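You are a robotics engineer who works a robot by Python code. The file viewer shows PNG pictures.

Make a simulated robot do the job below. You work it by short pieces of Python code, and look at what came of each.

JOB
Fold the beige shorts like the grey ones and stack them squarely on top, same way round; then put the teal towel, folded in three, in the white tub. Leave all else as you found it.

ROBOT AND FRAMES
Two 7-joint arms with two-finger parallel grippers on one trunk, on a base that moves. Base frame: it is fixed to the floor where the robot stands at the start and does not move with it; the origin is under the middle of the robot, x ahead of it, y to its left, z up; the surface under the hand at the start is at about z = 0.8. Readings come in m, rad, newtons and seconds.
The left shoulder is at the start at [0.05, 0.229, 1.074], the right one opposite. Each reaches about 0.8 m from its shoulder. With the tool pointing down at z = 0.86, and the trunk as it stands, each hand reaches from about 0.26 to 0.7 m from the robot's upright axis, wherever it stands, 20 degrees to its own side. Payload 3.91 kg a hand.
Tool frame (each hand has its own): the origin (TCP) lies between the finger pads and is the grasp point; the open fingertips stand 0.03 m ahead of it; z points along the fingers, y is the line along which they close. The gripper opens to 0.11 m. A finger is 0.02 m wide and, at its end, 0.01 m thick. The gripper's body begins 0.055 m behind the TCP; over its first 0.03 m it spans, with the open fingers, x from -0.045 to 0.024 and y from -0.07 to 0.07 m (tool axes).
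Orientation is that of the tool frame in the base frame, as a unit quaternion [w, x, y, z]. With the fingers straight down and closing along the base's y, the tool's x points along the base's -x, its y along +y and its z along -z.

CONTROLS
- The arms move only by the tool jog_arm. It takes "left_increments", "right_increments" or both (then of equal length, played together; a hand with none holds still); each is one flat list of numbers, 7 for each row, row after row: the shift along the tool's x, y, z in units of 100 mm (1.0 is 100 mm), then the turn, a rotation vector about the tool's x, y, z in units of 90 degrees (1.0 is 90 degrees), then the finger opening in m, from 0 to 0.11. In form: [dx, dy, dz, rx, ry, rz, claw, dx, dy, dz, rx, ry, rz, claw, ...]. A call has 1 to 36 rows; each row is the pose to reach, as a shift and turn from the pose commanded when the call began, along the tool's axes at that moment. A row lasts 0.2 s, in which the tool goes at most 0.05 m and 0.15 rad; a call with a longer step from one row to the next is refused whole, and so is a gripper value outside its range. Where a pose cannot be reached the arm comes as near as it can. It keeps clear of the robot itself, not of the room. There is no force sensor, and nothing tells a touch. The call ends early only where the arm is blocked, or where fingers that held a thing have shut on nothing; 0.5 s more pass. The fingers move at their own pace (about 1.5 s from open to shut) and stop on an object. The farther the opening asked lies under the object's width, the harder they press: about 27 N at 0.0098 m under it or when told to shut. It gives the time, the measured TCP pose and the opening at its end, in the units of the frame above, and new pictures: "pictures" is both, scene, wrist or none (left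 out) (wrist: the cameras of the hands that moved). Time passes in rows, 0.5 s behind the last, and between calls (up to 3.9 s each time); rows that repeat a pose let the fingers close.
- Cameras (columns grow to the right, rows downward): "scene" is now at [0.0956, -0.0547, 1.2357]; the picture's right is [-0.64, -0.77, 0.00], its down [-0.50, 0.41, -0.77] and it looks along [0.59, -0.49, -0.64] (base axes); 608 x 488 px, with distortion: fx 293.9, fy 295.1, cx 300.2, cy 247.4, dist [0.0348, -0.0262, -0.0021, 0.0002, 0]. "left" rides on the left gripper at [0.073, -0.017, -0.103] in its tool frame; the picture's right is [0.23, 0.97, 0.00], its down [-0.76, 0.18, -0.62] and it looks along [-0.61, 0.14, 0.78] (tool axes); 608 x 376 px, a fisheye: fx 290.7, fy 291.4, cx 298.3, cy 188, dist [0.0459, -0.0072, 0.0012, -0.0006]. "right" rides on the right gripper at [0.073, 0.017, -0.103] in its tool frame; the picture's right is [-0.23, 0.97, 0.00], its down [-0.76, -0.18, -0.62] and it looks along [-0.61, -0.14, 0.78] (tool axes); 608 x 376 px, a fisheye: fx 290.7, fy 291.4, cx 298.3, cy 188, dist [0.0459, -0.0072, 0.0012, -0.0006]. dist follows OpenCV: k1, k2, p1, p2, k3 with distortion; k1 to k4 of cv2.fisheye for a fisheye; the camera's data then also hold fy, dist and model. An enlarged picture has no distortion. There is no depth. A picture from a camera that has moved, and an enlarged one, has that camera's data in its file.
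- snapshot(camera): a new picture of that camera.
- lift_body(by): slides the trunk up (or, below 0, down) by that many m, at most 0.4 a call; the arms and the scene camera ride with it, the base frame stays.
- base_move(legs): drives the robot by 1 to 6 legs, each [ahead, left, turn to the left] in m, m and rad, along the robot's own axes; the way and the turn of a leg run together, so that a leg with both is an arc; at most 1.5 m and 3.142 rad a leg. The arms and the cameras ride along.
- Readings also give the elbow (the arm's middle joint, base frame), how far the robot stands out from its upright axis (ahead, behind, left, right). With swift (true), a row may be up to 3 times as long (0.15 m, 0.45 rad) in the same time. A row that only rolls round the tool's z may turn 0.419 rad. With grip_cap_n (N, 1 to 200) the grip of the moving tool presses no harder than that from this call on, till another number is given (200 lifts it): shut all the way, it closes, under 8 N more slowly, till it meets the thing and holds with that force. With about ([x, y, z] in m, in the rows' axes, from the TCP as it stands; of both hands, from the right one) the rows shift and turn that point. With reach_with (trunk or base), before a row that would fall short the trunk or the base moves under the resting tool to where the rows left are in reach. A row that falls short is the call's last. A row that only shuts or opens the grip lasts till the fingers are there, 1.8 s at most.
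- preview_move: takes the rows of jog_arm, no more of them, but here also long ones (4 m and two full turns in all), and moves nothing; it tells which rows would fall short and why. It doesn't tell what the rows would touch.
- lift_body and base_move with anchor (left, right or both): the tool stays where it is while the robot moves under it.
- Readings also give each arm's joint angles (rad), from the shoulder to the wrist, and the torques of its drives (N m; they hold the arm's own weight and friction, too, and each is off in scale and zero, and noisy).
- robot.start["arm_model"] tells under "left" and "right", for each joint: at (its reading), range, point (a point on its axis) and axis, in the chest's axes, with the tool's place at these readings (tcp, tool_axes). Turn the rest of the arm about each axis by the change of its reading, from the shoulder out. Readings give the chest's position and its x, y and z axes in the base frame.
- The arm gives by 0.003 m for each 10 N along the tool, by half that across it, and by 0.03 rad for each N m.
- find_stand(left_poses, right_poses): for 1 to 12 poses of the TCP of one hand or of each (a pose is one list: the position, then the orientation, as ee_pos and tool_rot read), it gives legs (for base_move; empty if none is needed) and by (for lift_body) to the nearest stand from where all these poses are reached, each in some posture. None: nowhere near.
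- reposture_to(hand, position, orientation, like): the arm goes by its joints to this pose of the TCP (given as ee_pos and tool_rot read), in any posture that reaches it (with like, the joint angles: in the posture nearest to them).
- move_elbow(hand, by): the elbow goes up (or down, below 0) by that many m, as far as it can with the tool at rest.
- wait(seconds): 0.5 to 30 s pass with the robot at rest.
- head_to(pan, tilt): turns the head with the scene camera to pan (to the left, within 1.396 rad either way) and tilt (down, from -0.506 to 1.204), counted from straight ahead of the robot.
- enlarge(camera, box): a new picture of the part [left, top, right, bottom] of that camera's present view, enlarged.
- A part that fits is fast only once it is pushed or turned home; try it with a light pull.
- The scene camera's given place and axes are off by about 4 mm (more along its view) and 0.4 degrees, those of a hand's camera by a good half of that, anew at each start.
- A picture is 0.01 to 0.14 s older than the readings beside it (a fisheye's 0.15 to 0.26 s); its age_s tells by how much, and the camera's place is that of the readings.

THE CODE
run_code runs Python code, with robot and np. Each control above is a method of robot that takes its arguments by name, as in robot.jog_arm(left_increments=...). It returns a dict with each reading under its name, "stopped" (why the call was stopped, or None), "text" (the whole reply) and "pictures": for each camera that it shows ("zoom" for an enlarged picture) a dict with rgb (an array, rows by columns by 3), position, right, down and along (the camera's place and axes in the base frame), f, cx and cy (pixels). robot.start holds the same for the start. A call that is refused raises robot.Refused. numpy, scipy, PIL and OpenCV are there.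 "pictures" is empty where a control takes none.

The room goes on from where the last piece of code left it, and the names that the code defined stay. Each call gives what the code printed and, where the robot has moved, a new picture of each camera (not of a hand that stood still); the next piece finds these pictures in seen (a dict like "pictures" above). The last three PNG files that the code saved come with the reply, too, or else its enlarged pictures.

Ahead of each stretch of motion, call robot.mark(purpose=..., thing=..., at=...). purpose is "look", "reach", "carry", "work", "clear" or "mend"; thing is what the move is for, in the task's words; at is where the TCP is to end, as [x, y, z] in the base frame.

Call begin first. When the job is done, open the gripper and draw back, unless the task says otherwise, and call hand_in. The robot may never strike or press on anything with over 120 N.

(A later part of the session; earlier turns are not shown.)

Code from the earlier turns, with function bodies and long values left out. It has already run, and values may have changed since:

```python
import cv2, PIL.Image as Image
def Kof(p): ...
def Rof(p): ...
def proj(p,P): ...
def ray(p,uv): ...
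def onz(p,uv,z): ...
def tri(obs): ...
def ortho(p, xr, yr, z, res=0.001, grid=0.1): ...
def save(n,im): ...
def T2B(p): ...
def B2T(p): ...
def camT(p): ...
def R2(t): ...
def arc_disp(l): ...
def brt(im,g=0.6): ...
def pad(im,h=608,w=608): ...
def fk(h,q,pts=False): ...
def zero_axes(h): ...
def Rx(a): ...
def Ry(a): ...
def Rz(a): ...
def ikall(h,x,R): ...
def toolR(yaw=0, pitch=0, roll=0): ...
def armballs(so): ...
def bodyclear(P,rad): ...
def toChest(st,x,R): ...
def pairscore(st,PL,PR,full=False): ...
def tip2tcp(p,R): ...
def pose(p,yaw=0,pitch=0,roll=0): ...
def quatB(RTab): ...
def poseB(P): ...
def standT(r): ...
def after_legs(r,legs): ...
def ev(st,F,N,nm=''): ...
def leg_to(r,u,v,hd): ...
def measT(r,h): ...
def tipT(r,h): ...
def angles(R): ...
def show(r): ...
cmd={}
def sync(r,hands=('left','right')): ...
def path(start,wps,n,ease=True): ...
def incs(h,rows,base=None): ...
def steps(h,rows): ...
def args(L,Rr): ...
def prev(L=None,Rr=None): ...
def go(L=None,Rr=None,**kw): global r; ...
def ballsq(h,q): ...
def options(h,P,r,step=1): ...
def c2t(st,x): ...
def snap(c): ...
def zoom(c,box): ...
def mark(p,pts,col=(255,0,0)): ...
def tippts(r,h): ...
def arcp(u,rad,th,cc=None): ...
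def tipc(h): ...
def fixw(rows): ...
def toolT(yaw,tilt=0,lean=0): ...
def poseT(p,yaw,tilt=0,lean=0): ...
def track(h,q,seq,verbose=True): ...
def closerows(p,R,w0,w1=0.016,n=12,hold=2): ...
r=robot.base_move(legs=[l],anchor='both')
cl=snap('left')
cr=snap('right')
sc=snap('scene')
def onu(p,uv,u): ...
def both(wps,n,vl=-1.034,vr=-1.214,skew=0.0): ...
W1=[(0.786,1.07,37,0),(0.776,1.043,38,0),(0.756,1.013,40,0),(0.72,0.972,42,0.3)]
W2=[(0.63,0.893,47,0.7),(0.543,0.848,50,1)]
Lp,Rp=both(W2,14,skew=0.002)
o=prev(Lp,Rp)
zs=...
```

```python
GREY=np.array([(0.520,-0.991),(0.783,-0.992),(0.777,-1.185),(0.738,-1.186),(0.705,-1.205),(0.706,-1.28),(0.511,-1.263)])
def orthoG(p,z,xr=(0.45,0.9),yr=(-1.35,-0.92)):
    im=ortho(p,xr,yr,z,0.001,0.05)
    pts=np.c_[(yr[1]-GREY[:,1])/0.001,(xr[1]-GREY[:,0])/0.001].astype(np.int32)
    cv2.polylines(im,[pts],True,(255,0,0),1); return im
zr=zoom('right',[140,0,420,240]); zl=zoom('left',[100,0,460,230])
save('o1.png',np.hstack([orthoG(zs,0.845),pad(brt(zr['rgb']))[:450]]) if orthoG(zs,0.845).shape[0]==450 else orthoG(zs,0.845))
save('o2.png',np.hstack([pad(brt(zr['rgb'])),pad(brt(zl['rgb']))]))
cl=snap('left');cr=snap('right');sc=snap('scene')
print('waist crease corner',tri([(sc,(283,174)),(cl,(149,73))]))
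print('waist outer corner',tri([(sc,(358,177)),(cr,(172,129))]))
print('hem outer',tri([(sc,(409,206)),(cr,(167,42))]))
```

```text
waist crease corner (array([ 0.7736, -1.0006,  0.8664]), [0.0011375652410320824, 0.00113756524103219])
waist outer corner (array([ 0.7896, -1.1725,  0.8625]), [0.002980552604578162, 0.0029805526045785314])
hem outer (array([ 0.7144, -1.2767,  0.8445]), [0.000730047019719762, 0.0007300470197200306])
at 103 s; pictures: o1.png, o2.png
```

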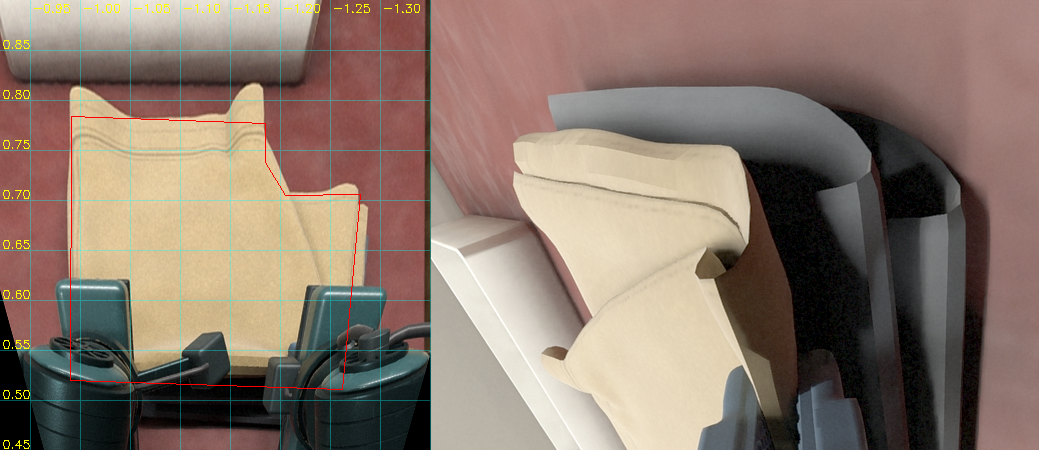

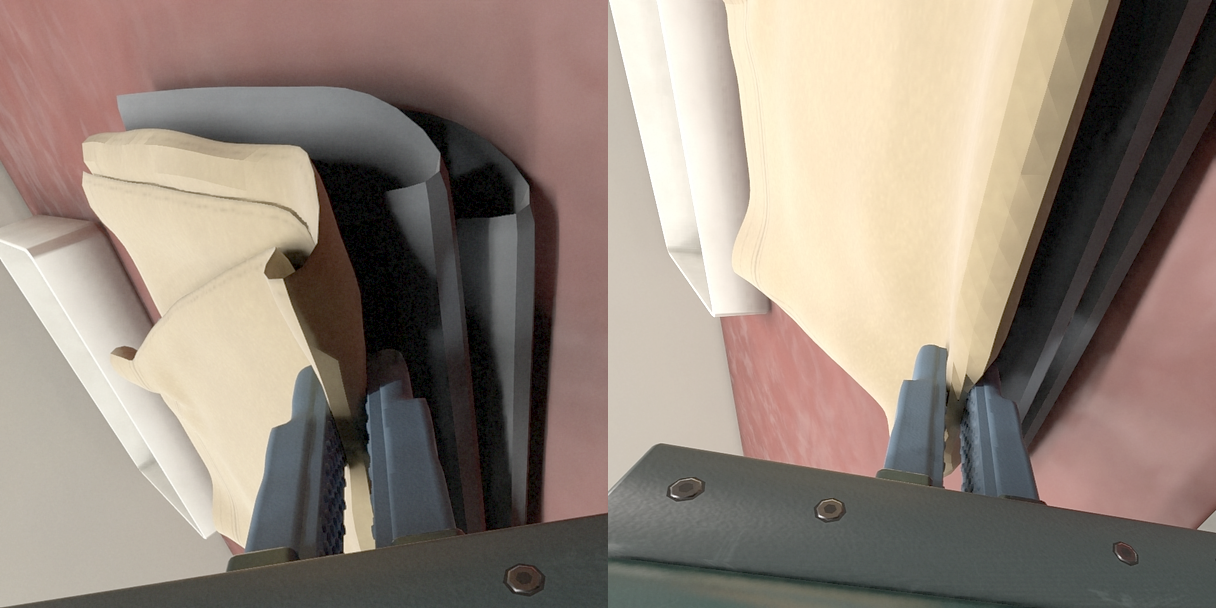

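```python
def release(h,w=0.028,d0=(-0.004,0,0.004),back=0.038,then=None,n=9):
    R=cmd[h][1]; t=tipc(h)+np.array(d0)
    rows=[(tip2tcp(t,R),R,w)]*2
    return rows+path(list(rows[-1]),[(t-back*R[:,2],R,w)]+then,n)
Lp=release('left',then=[((0.535,-1.03,0.93),toolT(90,32),0.04),((0.58,-1.02,0.97),toolT(90,15),0.06)],n=11)
Rp=release('right',then=[((0.535,-1.21,0.93),toolT(90,32),0.04),((0.58,-1.20,0.97),toolT(90,15),0.06)],n=11)
o=prev(Lp,Rp)
if 'every row' in o['text']:
    robot.mark(purpose="clear",thing="beige shorts",at=list(T2B(Lp[-1][0])))
    go(Lp,Rp); zs=zoom('scene',[230,140,470,330])
```

```text
steps [0.019 0.086] [0.02  0.086]
every row is in reach
t 106.2 stopped None stand [ 0.0897 -1.1067 -0.1357  1.0742]
left tip [ 0.5798 -1.02    0.9698] ypr [ 90.   -0.1 -15.2] w 0.0604 q [ 1.68  0.5  -1.37  1.74 -1.68  1.72 -0.35] tau [15.48, 0.37, 6.41, -0.68, -0.37, -0.12, 0.07] elb [ 0.42 -0.75  1.11]
right tip [ 0.5798 -1.1993  0.9701] ypr [ 90.2   0.1 -15.1] w 0.0601 q [ 1.79  0.53 -1.5   1.75  1.54 -1.62 -0.35] tau [12.75, 0.47, 5.66, -1.13, -0.38, 0.15, 0.04] elb [ 0.41 -1.48  1.14]
 err left [-0.0003  0.     -0.0002]
 err right [-0.0003  0.0006  0.0001]
at 106 s; pictures: scene, right, left, 157_zoom.png
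```

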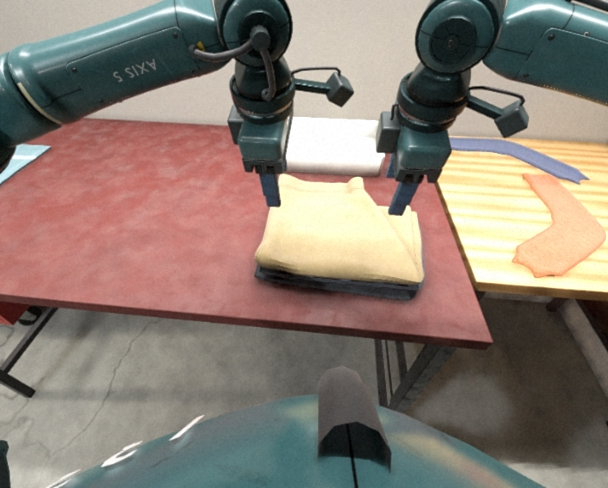

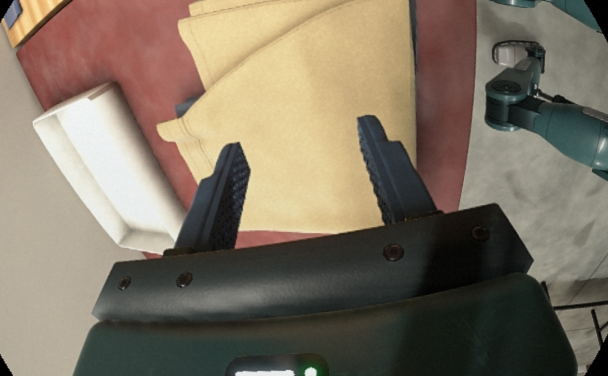

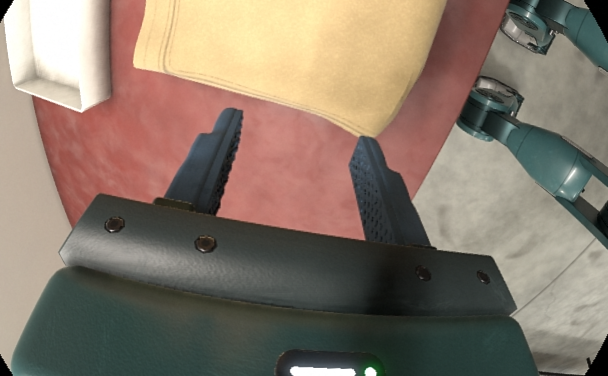

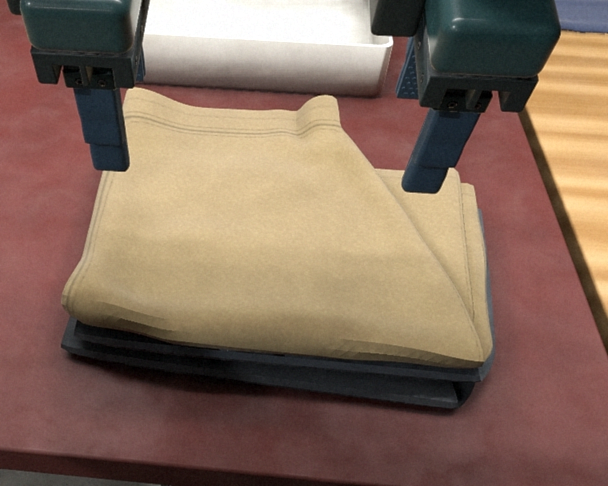

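```python
cl=snap('left');cr=snap('right');sc=snap('scene')
zr=zoom('right',[150,0,450,240]); zl=zoom('left',[110,0,480,160])
save('o1.png',np.hstack([orthoG(zs,0.845),orthoG(zr,0.848),orthoG(zl,0.848)]))
print('knee L',tri([(cl,(461,117)),(cr,(487,108))]), 'robot',standT(r))
a=zoom('right',[450,0,608,376]); b=zoom('left',[450,0,608,376])
save('o2.png',np.hstack([pad(a['rgb']),pad(b['rgb'])]))
print('tub far-left rim',tri([(cl,(12,90)),(cr,(118,246))]),'near-left rim',tri([(cl,(80,111)),(sc,(257,151))]))
print('tub far-right rim',tri([(cr,(33,123)),(sc,(381,120))]),'near-right rim',tri([(cr,(50,111)),(sc,(384,156))]))
```

```text
knee L (array([ 0.2806, -0.925 ,  0.3733]), [0.003618419936899375, 0.0036184199368994563]) robot [ 0.0897 -1.1067 -0.1357  1.0742]
tub far-left rim (array([ 1.1311, -0.899 ,  0.861 ]), [0.000960551949050327, 0.0009605519490500377]) near-left rim (array([ 0.9023, -0.9111,  0.8568]), [0.006817495941306189, 0.0068174959413061864])
tub far-right rim (array([ 1.0466, -1.2387,  0.8859]), [0.0026051819960257678, 0.002605181996025679]) near-right rim (array([ 0.8945, -1.2418,  0.89  ]), [0.02916370365428803, 0.029163703654288355])
at 106 s; pictures: o1.png, o2.png
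```

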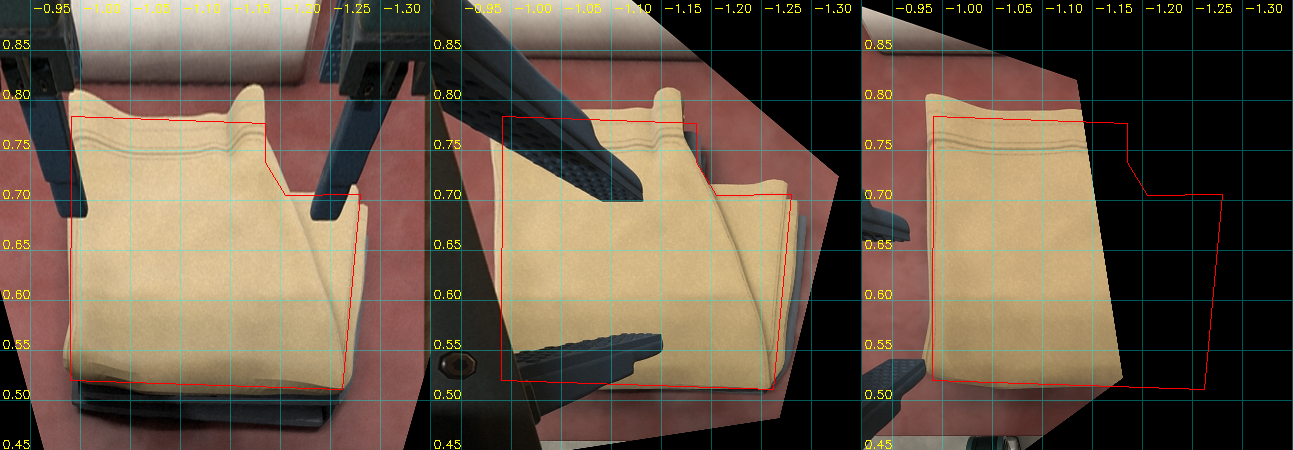

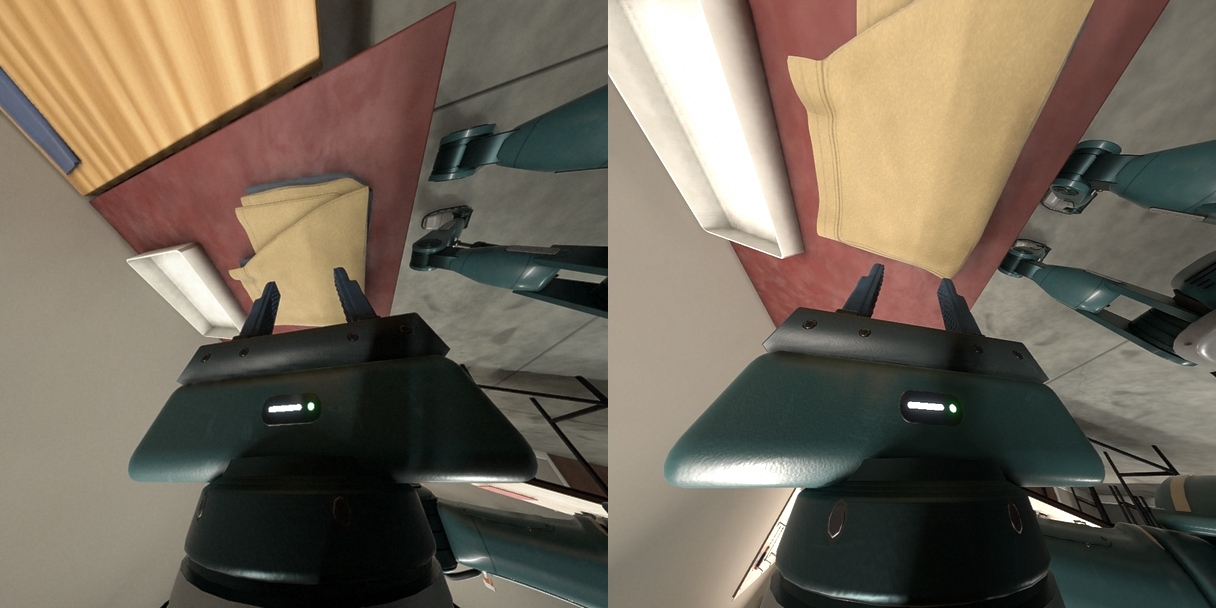

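```python
l=leg_to(r,0.135,-0.135,0); print(l)
robot.mark(purpose="reach",thing="teal towel",at=list(T2B([0.64,-0.045,0.84])))
r=robot.base_move(legs=[l]); show(r); sync(r)
```

```text
[0.04417239345486443, 0.971754782288507, 0.0023687591290547094]
t 115.2 stopped None stand [ 0.1159 -0.1107  0.781   1.0741]
left tip [ 0.6071 -0.0171  0.9698] ypr [ 90.8  -0.1 -15.1] w 0.0604 q [ 1.68  0.5  -1.37  1.74 -1.68  1.72 -0.35] tau [15.04, 0.36, 6.36, -1.03, -0.23, -0.08, 0.02] elb [0.44 0.25 1.11]
right tip [ 0.6099 -0.197   0.9696] ypr [ 91.1   0.1 -15.2] w 0.0601 q [ 1.79  0.53 -1.5   1.75  1.54 -1.62 -0.35] tau [12.97, -0.05, 6.25, -1.13, -0.26, 0.07, -0.02] elb [ 0.44 -0.48  1.14]
at 115 s; pictures: scene, right, left
```

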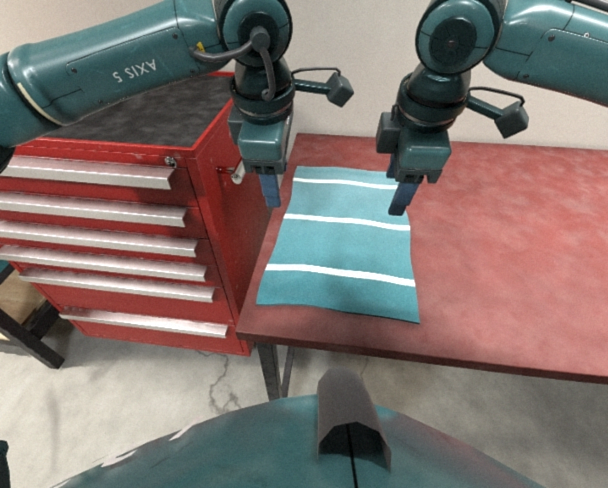

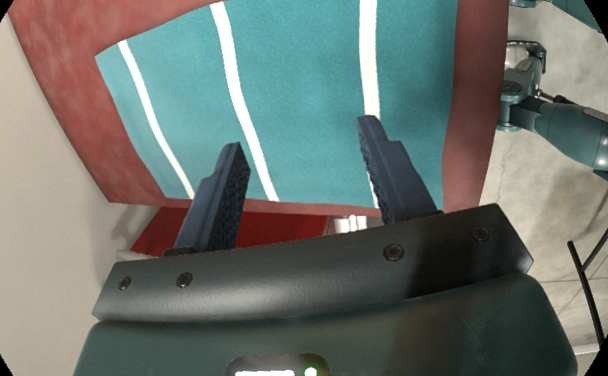

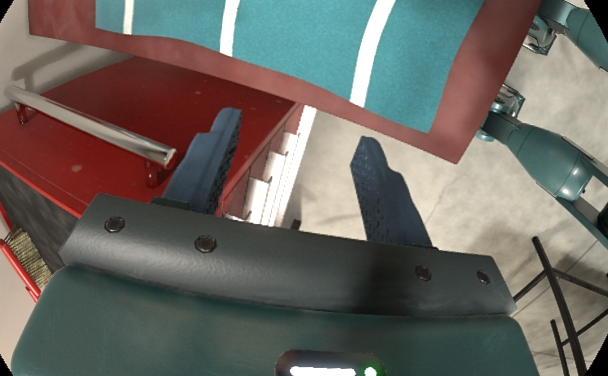

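```python
S4={k:camT(v) for k,v in seen.items()}
zs=zoom('scene',[230,140,450,340]); zr=zoom('right',[70,0,520,240]); zl=zoom('left',[60,0,520,180])
xr=(0.42,1.0);yr=(-0.34,0.07)
save('o1.png',np.hstack([ortho(z,xr,yr,0.804,0.001,0.05) for z in(zs,zr,zl)]))
print(tri([(S4['scene'],(256,303)),(S4['left'],(429,133))]),tri([(S4['scene'],(298,166)),(S4['left'],(96,28)),(S4['right'],(165,199))]))
print(tri([(S4['scene'],(237,331)),(S4['left'],(457,163))]))
```

```text
(array([0.4969, 0.0054, 0.8066]), [0.000935728337229828, 0.0009357283372298742]) (array([ 0.9391, -0.0091,  0.8152]), [0.007502478903907214, 0.003062778479053922, 0.00611899676075652])
(array([0.4471, 0.0265, 0.7991]), [0.001741147009833391, 0.0017411470098333379])
at 115 s; pictures: o1.png
```

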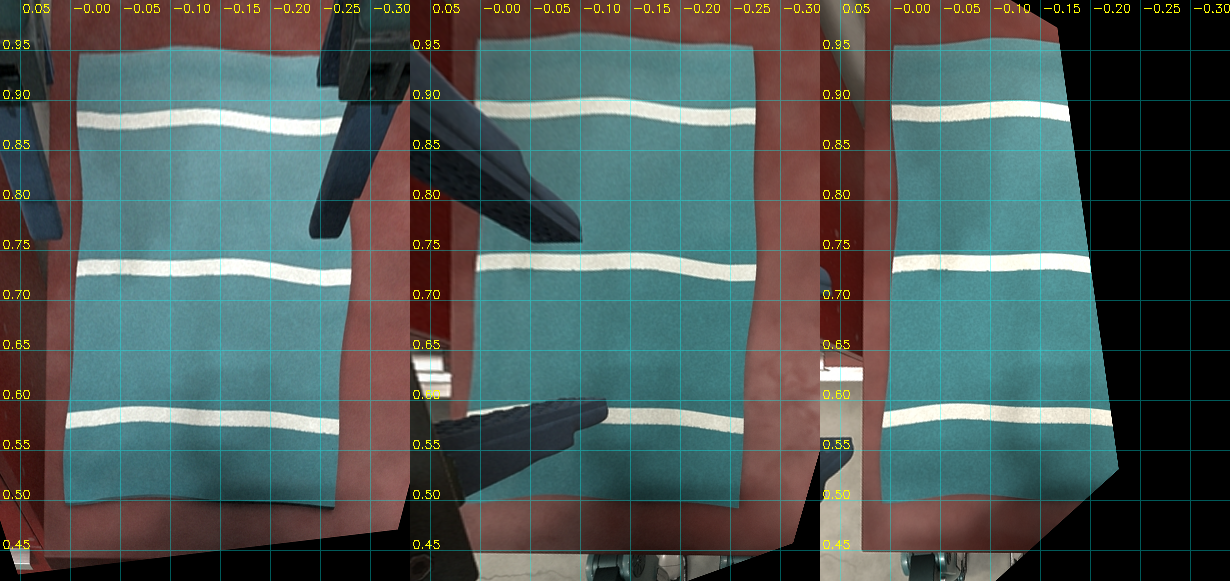

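```python
PL=np.array([0.655,-0.045,0.7995]); PR=np.array([0.651,-0.225,0.8005]); RT_=toolT(88.8)
Lp=path(cmd['left'],[(PL+[0,0,0.04],RT_,0.06),(PL,RT_,0.06)],9)
Rp=path(cmd['right'],[(PR+[0,0,0.04],RT_,0.06),(PR,RT_,0.06)],9)
o=prev(Lp,Rp)
if 'every row' in o['text']:
    robot.mark(purpose="reach",thing="teal towel, first fold line",at=list(T2B(Lp[-1][0])))
    go(Lp,Rp)
```

```text
steps [0.026 0.049] [0.025 0.049]
every row is in reach
t 117.3 stopped None stand [ 0.1159 -0.1107  0.781   1.0723]
left tip [ 0.6551 -0.0455  0.805 ] ypr [88.6  0.  -0.2] w 0.0604 q [ 1.43  0.27 -1.5   1.23 -1.71  1.55 -0.65] tau [13.01, 0.06, 3.12, 0.87, 0.02, -0.19, -0.01] elb [0.46 0.19 1.03]
right tip [ 0.6516 -0.2246  0.8071] ypr [88.6  0.1 -0.4] w 0.06 q [ 1.51  0.45 -1.63  1.38  1.53 -1.47 -0.61] tau [9.69, -1.05, 2.56, 0.19, 0.06, 0.25, -0.01] elb [ 0.46 -0.45  1.05]
 err left [ 0.     -0.0005  0.0055]
 err right [0.0004 0.0003 0.0066]
at 117 s; pictures: scene, right, left
```

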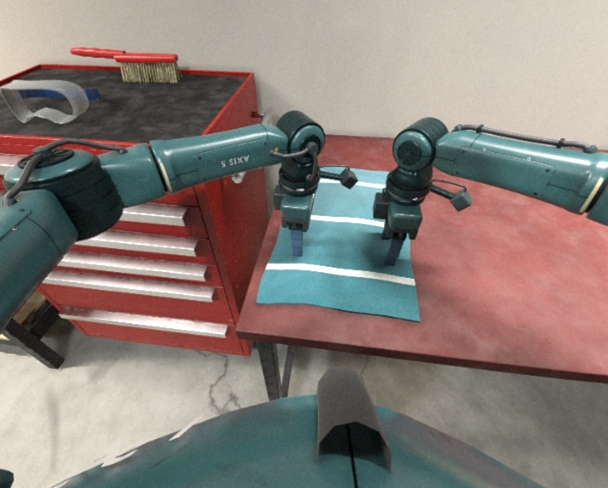

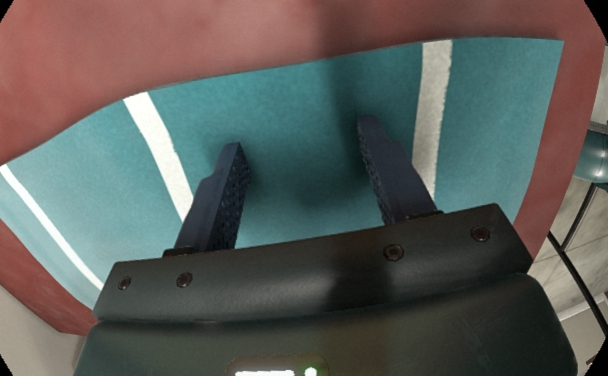

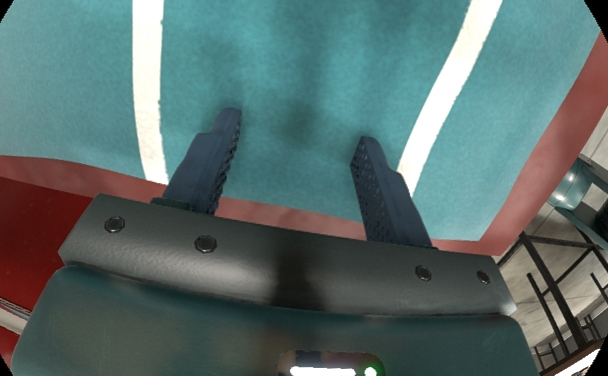

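```python
PL[2]=0.8018;PR[2]=0.8037
robot.mark(purpose="work",thing="teal towel, fold the near third under",at=list(T2B(tip2tcp(PL,RT_))))
go(closerows(PL,RT_,0.06,0.014,n=10),closerows(PR,RT_,0.06,0.014,n=10))
```

```text
t 122.6 stopped None stand [ 0.1159 -0.1107  0.781   1.0717]
left tip [ 0.6552 -0.0461  0.8054] ypr [88.8 -0.3 -0.1] w 0.0049 q [ 1.43  0.27 -1.5   1.23 -1.7   1.56 -0.65] tau [15.01, 1.26, 3.78, -0.35, -0.34, 0.0, -0.04] elb [0.46 0.19 1.03]
right tip [ 0.6515 -0.2238  0.8078] ypr [88.9  0.3 -0.5] w 0.0072 q [ 1.51  0.46 -1.62  1.38  1.53 -1.48 -0.61] tau [11.36, 0.69, 3.42, 0.31, 0.02, -0.35, -0.02] elb [ 0.46 -0.46  1.05]
 err left [ 0.0002 -0.0009  0.0036]
 err right [0.0003 0.001  0.0041]
at 123 s; pictures: scene, right, left
```

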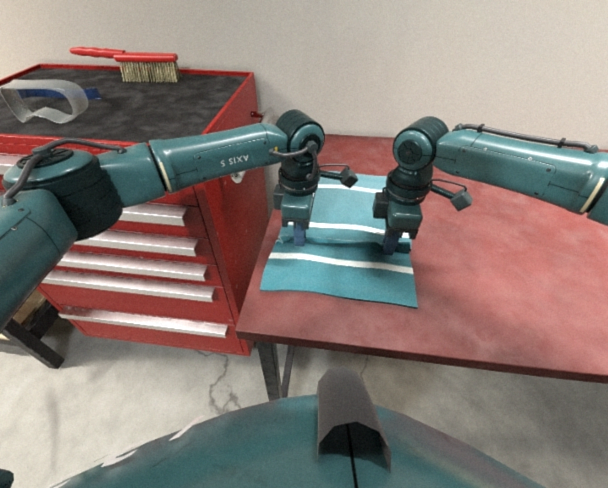

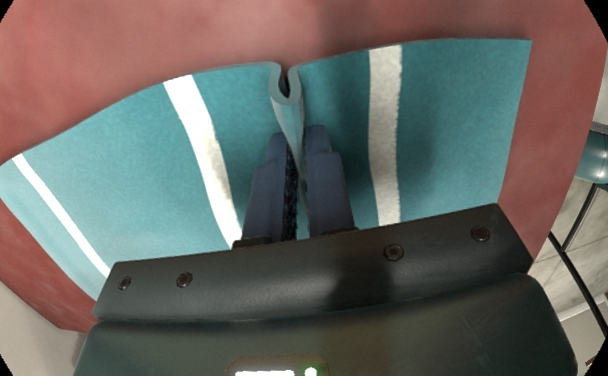

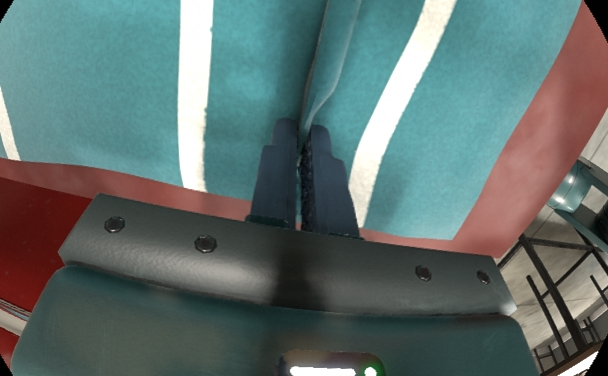

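```python
def tw(wps,n,vl=-0.045,vr=-0.225,sk=0.002,yaw=88.8):
    return (path(cmd['left'],[((u+sk,vl,z),toolT(yaw,t),0) for u,z,t in wps],n),
            path(cmd['right'],[((u-sk,vr,z+0.002),toolT(yaw,t),0) for u,z,t in wps],n))
Lp,Rp=tw([(0.668,0.86,5),(0.705,0.925,14),(0.745,0.958,25)],10)
o=prev(Lp,Rp)
if 'every row' in o['text']:
    go(Lp,Rp); zs=zoom('scene',[230,100,450,320])
```

```text
steps [0.025 0.068] [0.025 0.068]
every row is in reach
t 125.2 stopped None stand [ 0.1159 -0.1107  0.781   1.0733]
left tip [ 0.7471 -0.0457  0.9587] ypr [ 88.9   0.7 -25.1] w 0.0047 q [ 1.68  0.26 -1.46  1.21 -1.88  1.48 -0.65] tau [17.97, 1.76, 5.39, -0.23, -0.56, -0.25, 0.0] elb [0.47 0.18 1.11]
right tip [ 0.7433 -0.2248  0.9603] ypr [ 88.5   0.8 -24.6] w 0.0056 q [ 1.75  0.44 -1.57  1.35  1.37 -1.42 -0.61] tau [15.26, 0.23, 5.79, -1.15, -0.51, -0.02, 0.0] elb [ 0.46 -0.45  1.12]
 err left [ 0.0001 -0.0009  0.0007]
 err right [0.0005 0.0001 0.0004]
at 126 s; pictures: scene, right, left, 178_zoom.png
```

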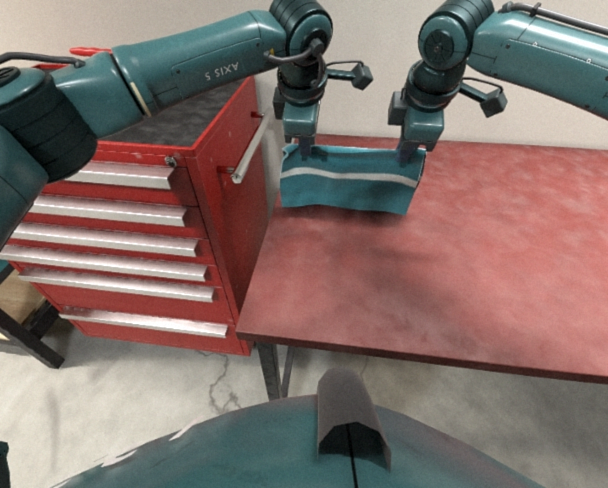

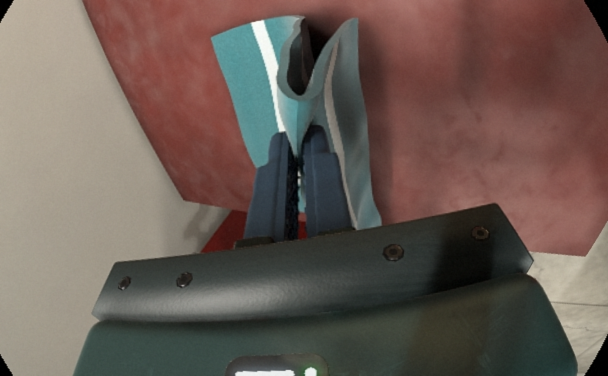

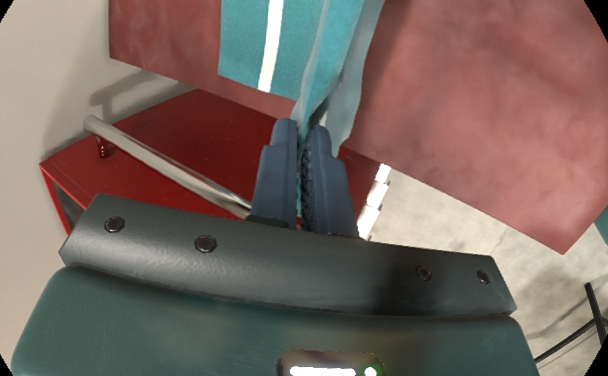

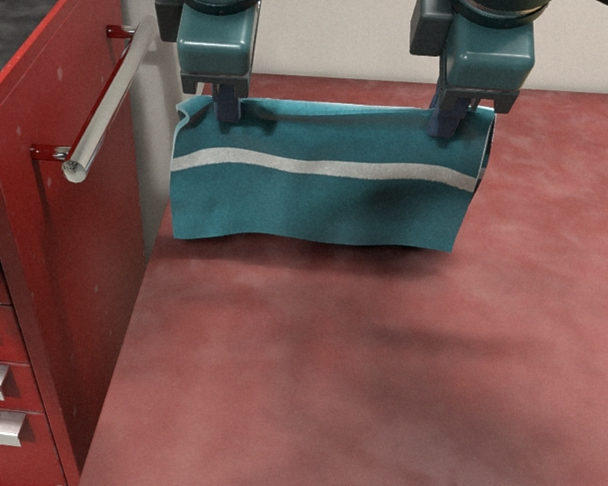

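```python
sc,cr,cl=[camT(seen[k]) for k in('scene','right','left')]
print('R corner',tri([(sc,(405,214)),(cr,(357,19))]),'L corner',tri([(sc,(283,207)),(cl,(349,137))]))
print('far corners',onz(cr,[(212,37)],0.805),onz(cl,[(219,73)],0.805))
```

```text
R corner (array([ 0.7369, -0.2638,  0.8297]), [0.002228907351112944, 0.002228907351112971]) L corner (array([ 0.7402, -0.0002,  0.8235]), [0.0042810503343521135, 0.0042810503343521595])
far corners [[ 0.9146 -0.2714  0.805 ]] [[ 0.9175 -0.0043  0.805 ]]
at 126 s; pictures: none, as the robot has not moved
```

```python
Lp,Rp=tw([(0.738,0.934,28),(0.70,0.897,35),(0.635,0.845,45),(0.588,0.821,50)],14)
o=prev(Lp,Rp)
if 'every row' in o['text']:
    robot.mark(purpose="work",thing="teal towel, fold the near third under",at=list(T2B(Lp[-1][0])))
    go(Lp,Rp); zs=zoom('scene',[230,140,450,330])
```

```text
steps [0.021 0.042] [0.021 0.042]
every row is in reach
t 129.9 stopped None stand [ 0.1159 -0.1107  0.781   1.0735]
left tip [ 0.5898 -0.0453  0.821 ] ypr [ 88.    1.4 -50.1] w 0.0048 q [ 1.37  0.49 -1.78  2.15 -2.75  1.56  0.17] tau [12.88, 0.22, 5.81, 1.06, -0.69, 0.16, -0.11] elb [0.44 0.25 1.01]
right tip [ 0.5861 -0.2248  0.8234] ypr [ 87.8   1.7 -50.1] w 0.005 q [ 1.45  0.68 -1.87  2.27  0.38 -1.5   0.26] tau [10.18, 0.87, 4.89, 1.29, -0.73, -0.3, -0.09] elb [ 0.42 -0.52  1.04]
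 err left [-0.0002 -0.0002 -0.0001]
 err right [0.0001 0.0003 0.0003]
at 130 s; pictures: scene, right, left, 182_zoom.png
```

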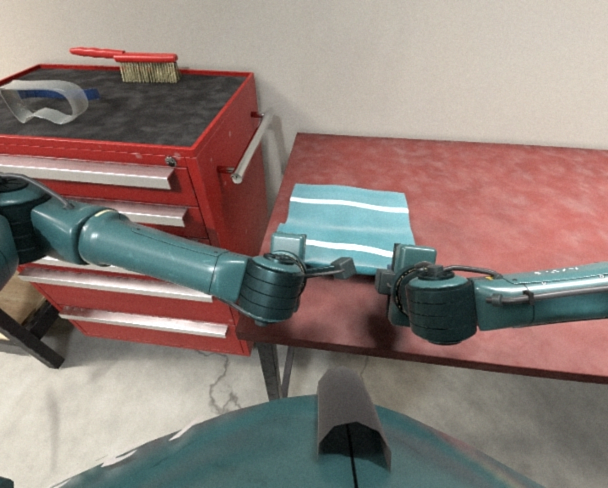

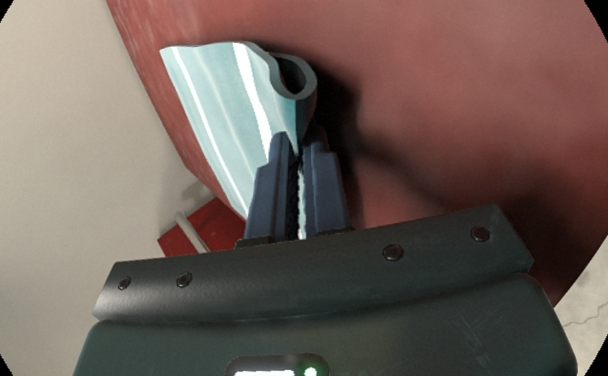

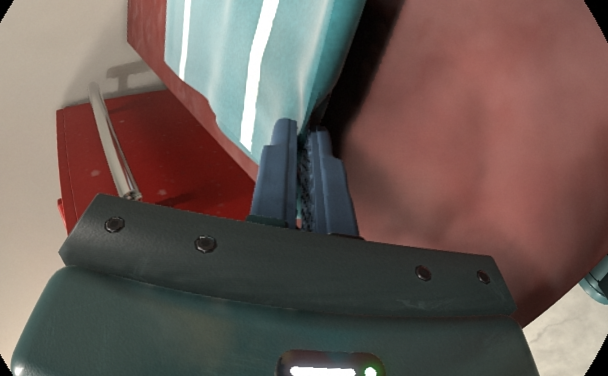

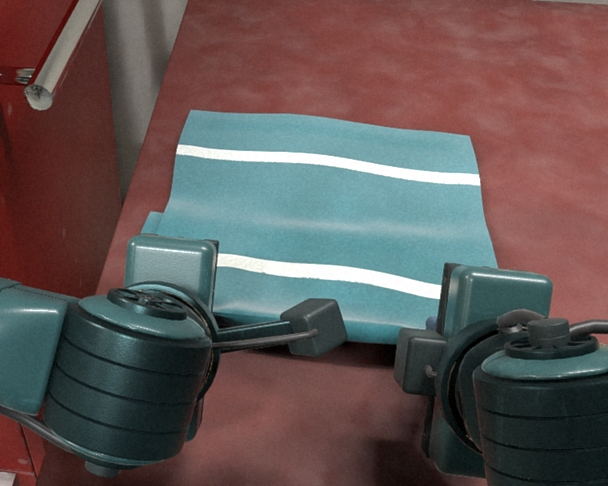

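```python
Lp=release('left',w=0.022,d0=(-0.002,0,0.004),back=0.035,then=[((0.60,-0.045,0.89),toolT(88.8,28),0.05),((0.69,-0.045,0.89),toolT(88.8,5),0.07)],n=11)
Rp=release('right',w=0.022,d0=(-0.002,0,0.004),back=0.035,then=[((0.60,-0.225,0.89),toolT(88.8,28),0.05),((0.69,-0.225,0.89),toolT(88.8,5),0.07)],n=11)
o=prev(Lp,Rp)
if 'every row' in o['text']:
    robot.mark(purpose="reach",thing="teal towel, second fold line",at=list(T2B(Lp[-1][0])))
    go(Lp,Rp); zs=zoom('scene',[230,140,450,330])
    zr=zoom('right',[100,0,520,240]); zl=zoom('left',[60,0,520,200])
    save('o1.png',np.hstack([ortho(z,(0.5,0.92),yr,0.808,0.001,0.05) for z in(zs,zr,zl)]))
    save('o2.png',np.hstack([pad(zs['rgb']),pad(zr['rgb'])]))
```

```text
steps [0.023 0.105] [0.023 0.105]
every row is in reach
t 133.1 stopped None stand [ 0.1159 -0.1107  0.781   1.0742]
left tip [ 0.69   -0.0457  0.8904] ypr [88.7 -0.1 -5.4] w 0.0702 q [ 1.55  0.24 -1.41  1.16 -1.72  1.64 -0.7 ] tau [18.32, 1.24, 5.51, 0.72, -0.24, -0.14, 0.02] elb [0.47 0.18 1.07]
right tip [ 0.69   -0.2243  0.8899] ypr [88.8  0.4 -5. ] w 0.0706 q [ 1.62  0.42 -1.54  1.27  1.54 -1.57 -0.68] tau [15.71, 0.43, 5.43, 0.02, -0.21, 0.09, 0.01] elb [ 0.46 -0.44  1.09]
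 err left [-0.0002 -0.0006  0.0004]
 err right [ 0.      0.0005 -0.0001]
at 133 s; pictures: scene, right, left, o1.png, o2.png
```

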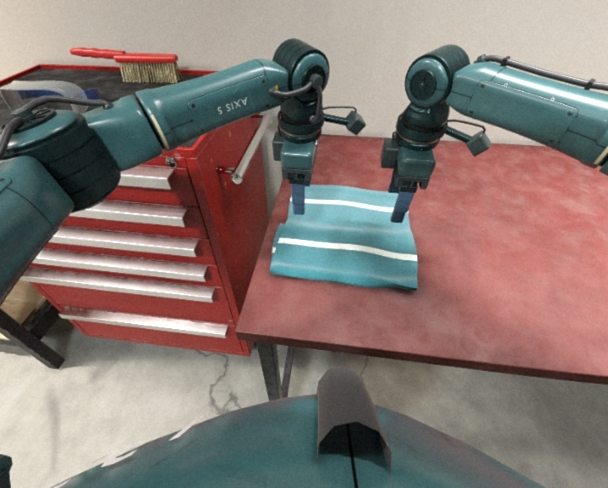

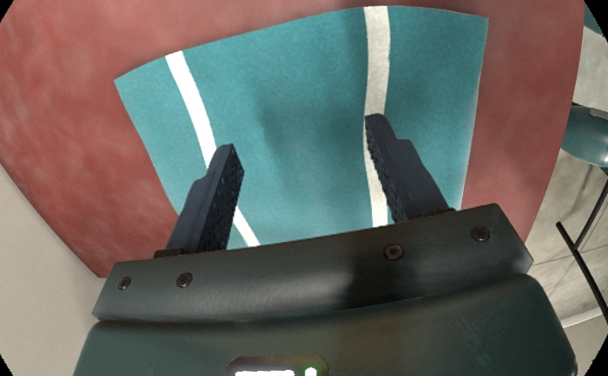

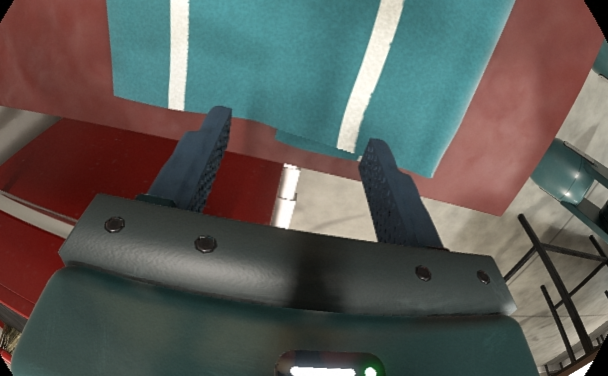

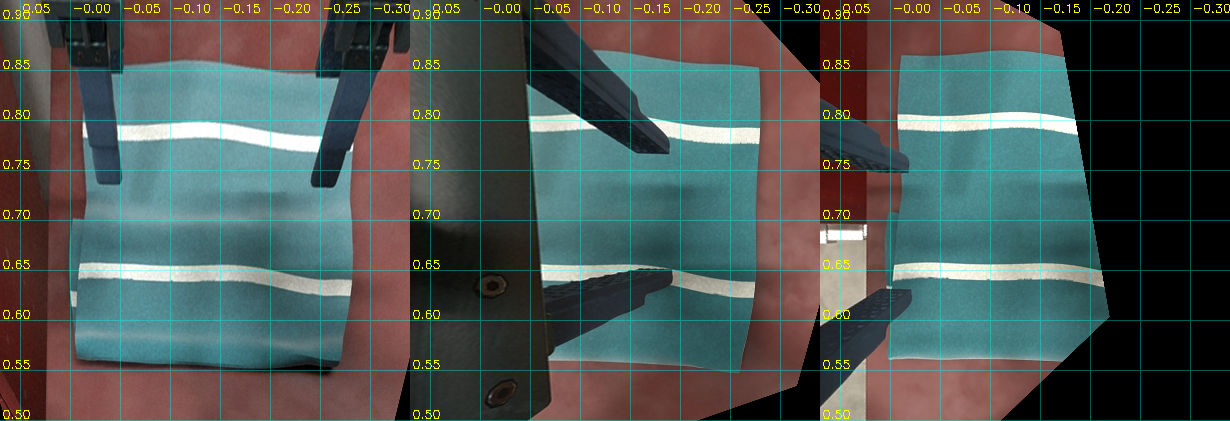

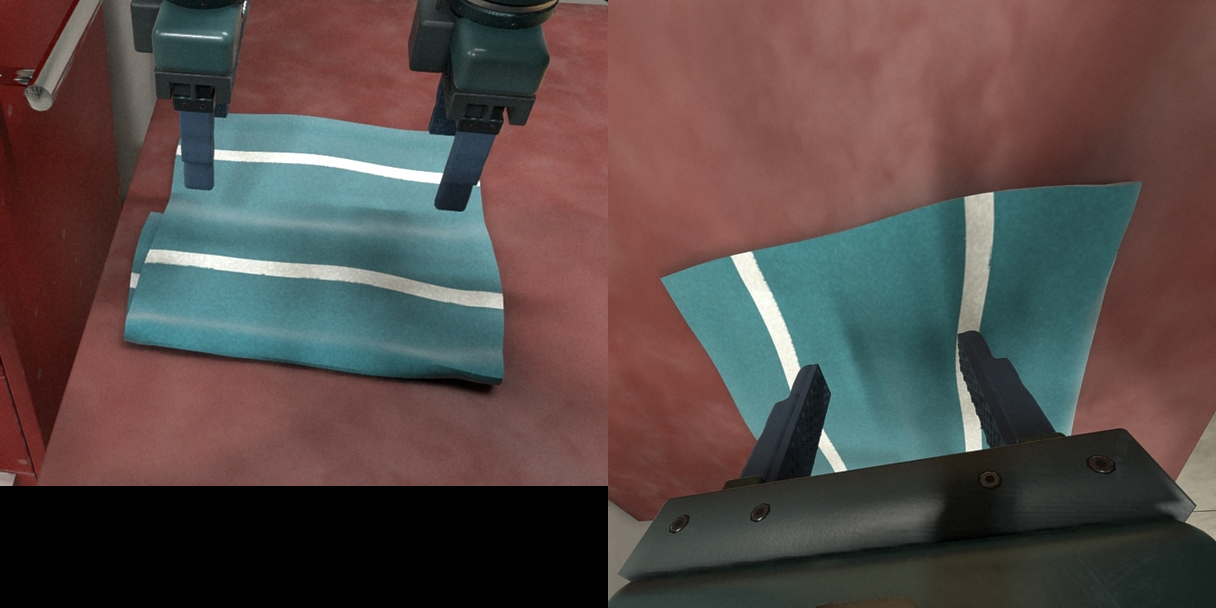

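```python
PL=np.array([0.708,-0.048,0.8027]); PR=np.array([0.700,-0.228,0.8047])
def tl(w): return -min(np.degrees(np.arcsin(0.0024/(w+0.01))),4.5)
R8=toolT(88,tl(0.08))
Lp=path(cmd['left'],[(PL+[0,0,0.035],R8,0.08),(PL,R8,0.08)],6)
Rp=path(cmd['right'],[(PR+[0,0,0.035],R8,0.08),(PR,R8,0.08)],6)
def closeT(p,w0,w1,n):
    rows=[(tip2tcp(p,toolT(88,tl(w))),toolT(88,tl(w)),float(w)) for w in np.linspace(w0,w1,n+1)[1:]]
    return rows+[(rows[-1][0],rows[-1][1],0.0)]*2
o=prev(Lp+closeT(PL,0.08,0.016,16),Rp+closeT(PR,0.08,0.016,16))
if 'every row' in o['text']:
    robot.mark(purpose="reach",thing="teal towel, second fold line",at=list(T2B(Lp[-1][0])))
    go(Lp,Rp)
```

```text
steps [0.019 0.039] [0.018 0.04 ]
every row is in reach
t 134.7 stopped None stand [ 0.1159 -0.1107  0.781   1.0738]
left tip [ 0.708  -0.0482  0.8067] ypr [88.2 -0.2  1.4] w 0.0782 q [ 1.44  0.09 -1.46  0.8  -1.71  1.57 -0.91] tau [15.04, -0.65, 2.92, 0.63, 0.07, -0.02, -0.04] elb [0.47 0.13 1.03]
right tip [ 0.6999 -0.228   0.8087] ypr [87.8 -0.2  1.4] w 0.0787 q [ 1.5   0.32 -1.6   1.04  1.56 -1.51 -0.79] tau [13.02, -0.63, 3.28, 0.26, -0.01, 0.13, -0.05] elb [ 0.47 -0.41  1.05]
 err left [-0.0001 -0.0002  0.004 ]
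 err right [-0.0002  0.0001  0.004 ]
at 135 s; pictures: scene, right, left
```

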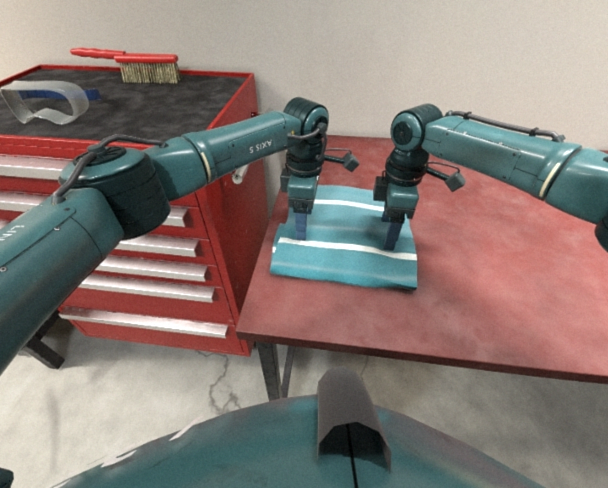

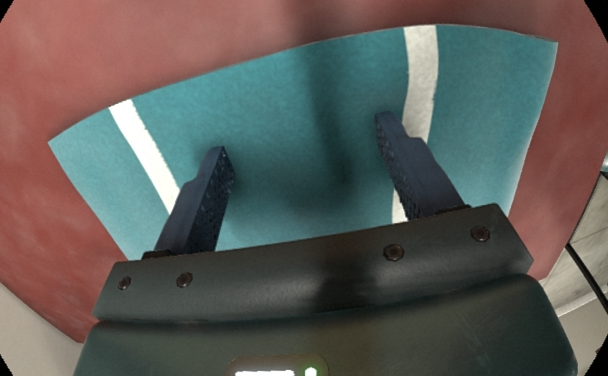

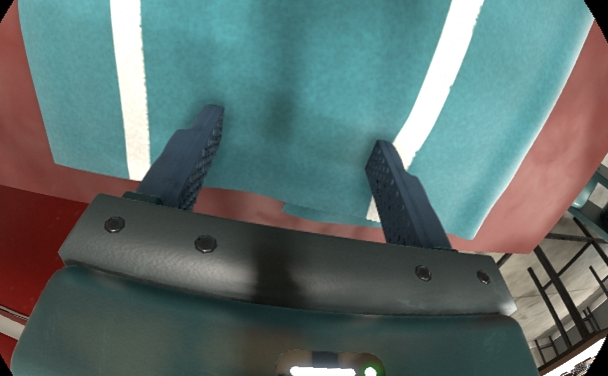

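```python
robot.mark(purpose="work",thing="teal towel, pinch the second fold line",at=list(T2B(cmd['left'][0])))
go(closeT(PL,0.08,0.048,8)[:-2],closeT(PR,0.08,0.048,8)[:-2])
```

```text
t 136.6 stopped None stand [ 0.1159 -0.1107  0.781   1.0734]
left tip [ 0.7076 -0.0487  0.8067] ypr [87.8 -0.4  2.4] w 0.0462 q [ 1.44  0.07 -1.46  0.77 -1.7   1.58 -0.93] tau [15.2, 1.01, 2.46, -0.24, -0.27, -0.13, -0.09] elb [0.47 0.12 1.03]
right tip [ 0.6996 -0.2277  0.8087] ypr [87.9  0.2  2.4] w 0.0479 q [ 1.5   0.31 -1.6   1.02  1.57 -1.52 -0.81] tau [12.92, 0.21, 2.98, -0.04, -0.02, 0.05, 0.05] elb [ 0.47 -0.41  1.05]
 err left [-0.0003 -0.0005  0.004 ]
 err right [-0.0005  0.0001  0.004 ]
at 137 s; pictures: scene, right, left
```

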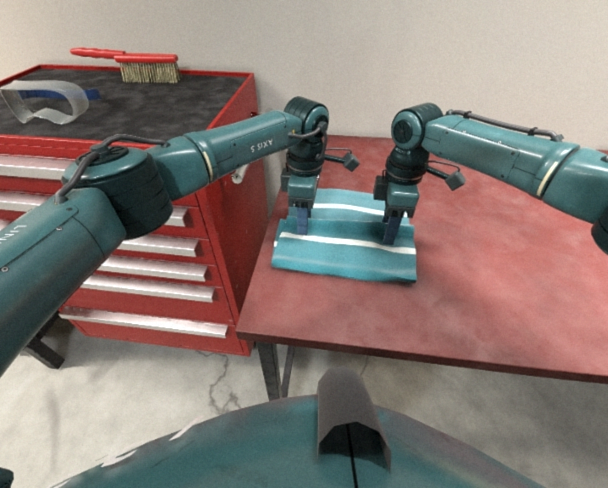

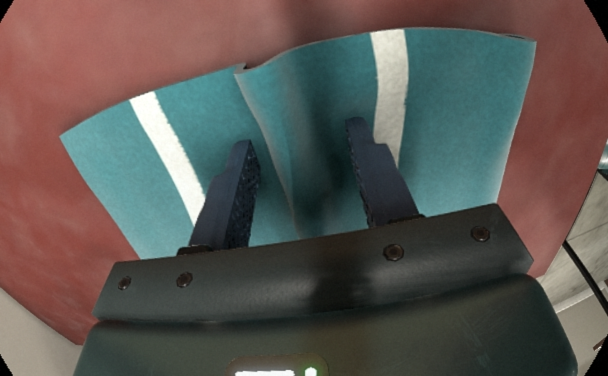

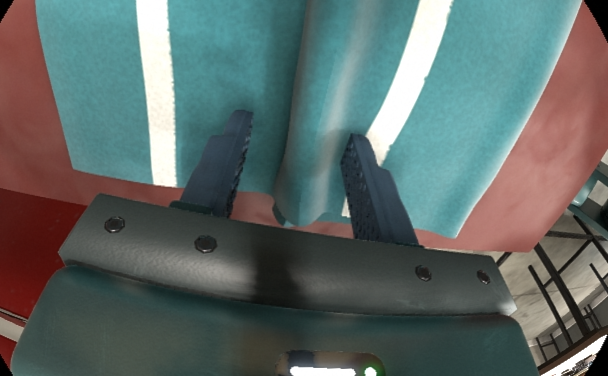

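```python
go(closeT(PL,0.048,0.016,8),closeT(PR,0.048,0.016,8))
a=zoom('left',[200,40,420,260]); b=zoom('right',[180,20,400,200])
save('o1.png',brt(np.hstack([pad(a['rgb']),pad(b['rgb'])]),0.8))
```

```text
t 139.6 stopped None stand [ 0.1159 -0.1107  0.781   1.0734]
left tip [ 0.7073 -0.049   0.8071] ypr [87.9 -0.4  4.5] w 0.0082 q [ 1.44  0.03 -1.46  0.68 -1.69  1.61 -0.98] tau [15.41, 1.49, 2.21, 0.34, -0.42, -0.14, 0.0] elb [0.47 0.11 1.04]
right tip [ 0.6994 -0.2271  0.81  ] ypr [87.7  0.1  4.1] w 0.0098 q [ 1.5   0.29 -1.59  0.96  1.58 -1.55 -0.84] tau [12.2, 0.63, 2.4, -0.26, -0.21, 0.01, 0.03] elb [ 0.47 -0.4   1.05]
 err left [-0.0007 -0.0009  0.0044]
 err right [-0.0008  0.0008  0.0053]
at 140 s; pictures: scene, right, left, o1.png
```

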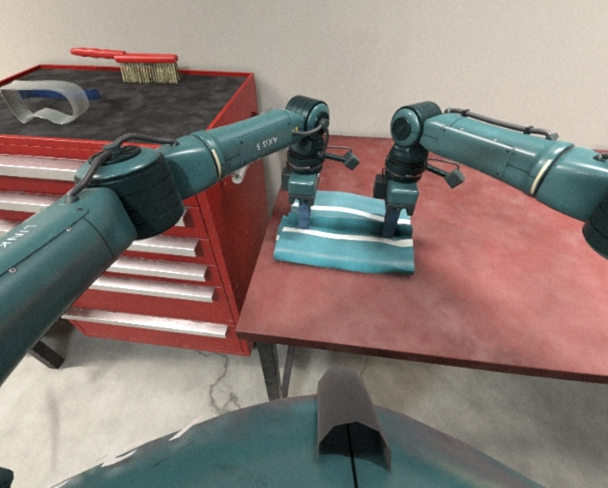

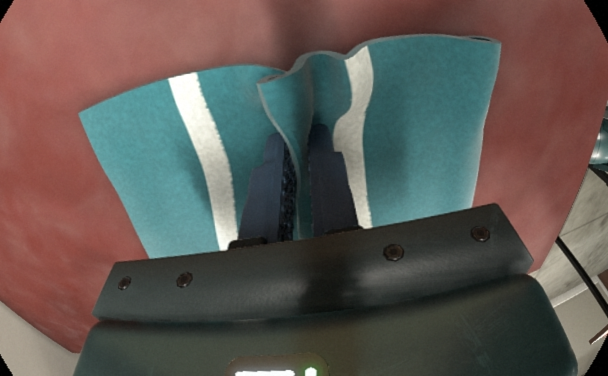

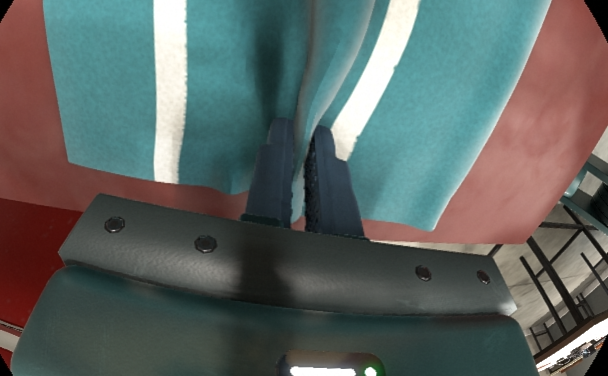

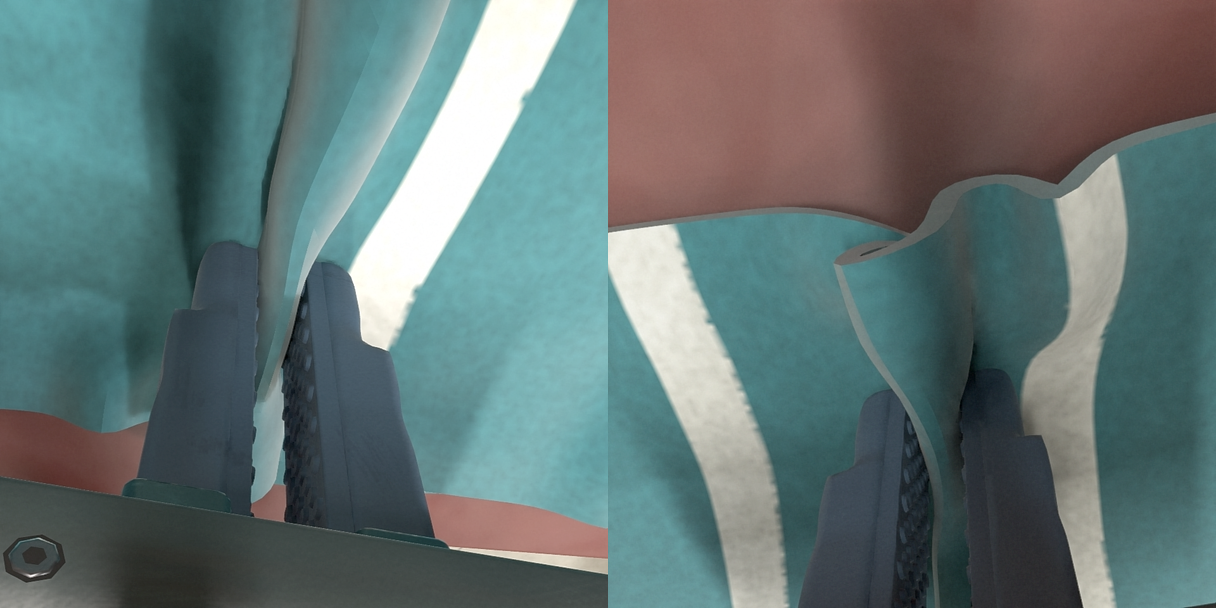

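```python
Lp=path(cmd['left'],[((0.708,-0.048,0.87),toolT(88.5,4),0),((0.735,-0.048,1.01),toolT(90,35),0)],11)
Rp=path(cmd['right'],[((0.702,-0.228,0.872),toolT(88.5,4),0),((0.735,-0.228,1.012),toolT(90,35),0)],11)
o=prev(Lp,Rp)
if 'every row' in o['text']:
    robot.mark(purpose="carry",thing="teal towel, to the white tub",at=list(T2B(Lp[-1][0])))
    go(Lp,Rp); zs=zoom('scene',[250,60,450,220]); b=zoom('right',[200,0,420,240])
    save('o1.png',brt(np.hstack([pad(zs['rgb']),pad(b['rgb'])]),0.8))
```

```text
steps [0.024 0.089] [0.024 0.089]
every row is in reach
t 142.3 stopped None stand [ 0.1159 -0.1107  0.781   1.0729]
left tip [ 0.7348 -0.0482  1.0108] ypr [ 89.8  -0.1 -34.9] w 0.0078 q [ 1.73  0.33 -1.42  1.42 -1.98  1.49 -0.52] tau [17.64, 0.79, 6.25, -0.95, -0.66, -0.12, 0.01] elb [0.46 0.2  1.12]
right tip [ 0.7346 -0.2281  1.0126] ypr [ 90.    0.  -34.8] w 0.0086 q [ 1.81  0.52 -1.53  1.53  1.25 -1.42 -0.53] tau [14.35, -0.42, 5.99, -1.69, -0.76, 0.18, -0.08] elb [ 0.44 -0.47  1.14]
 err left [-0.0002 -0.0001  0.0008]
 err right [-0.0004 -0.0001  0.0006]
at 143 s; pictures: scene, right, left, o1.png
```

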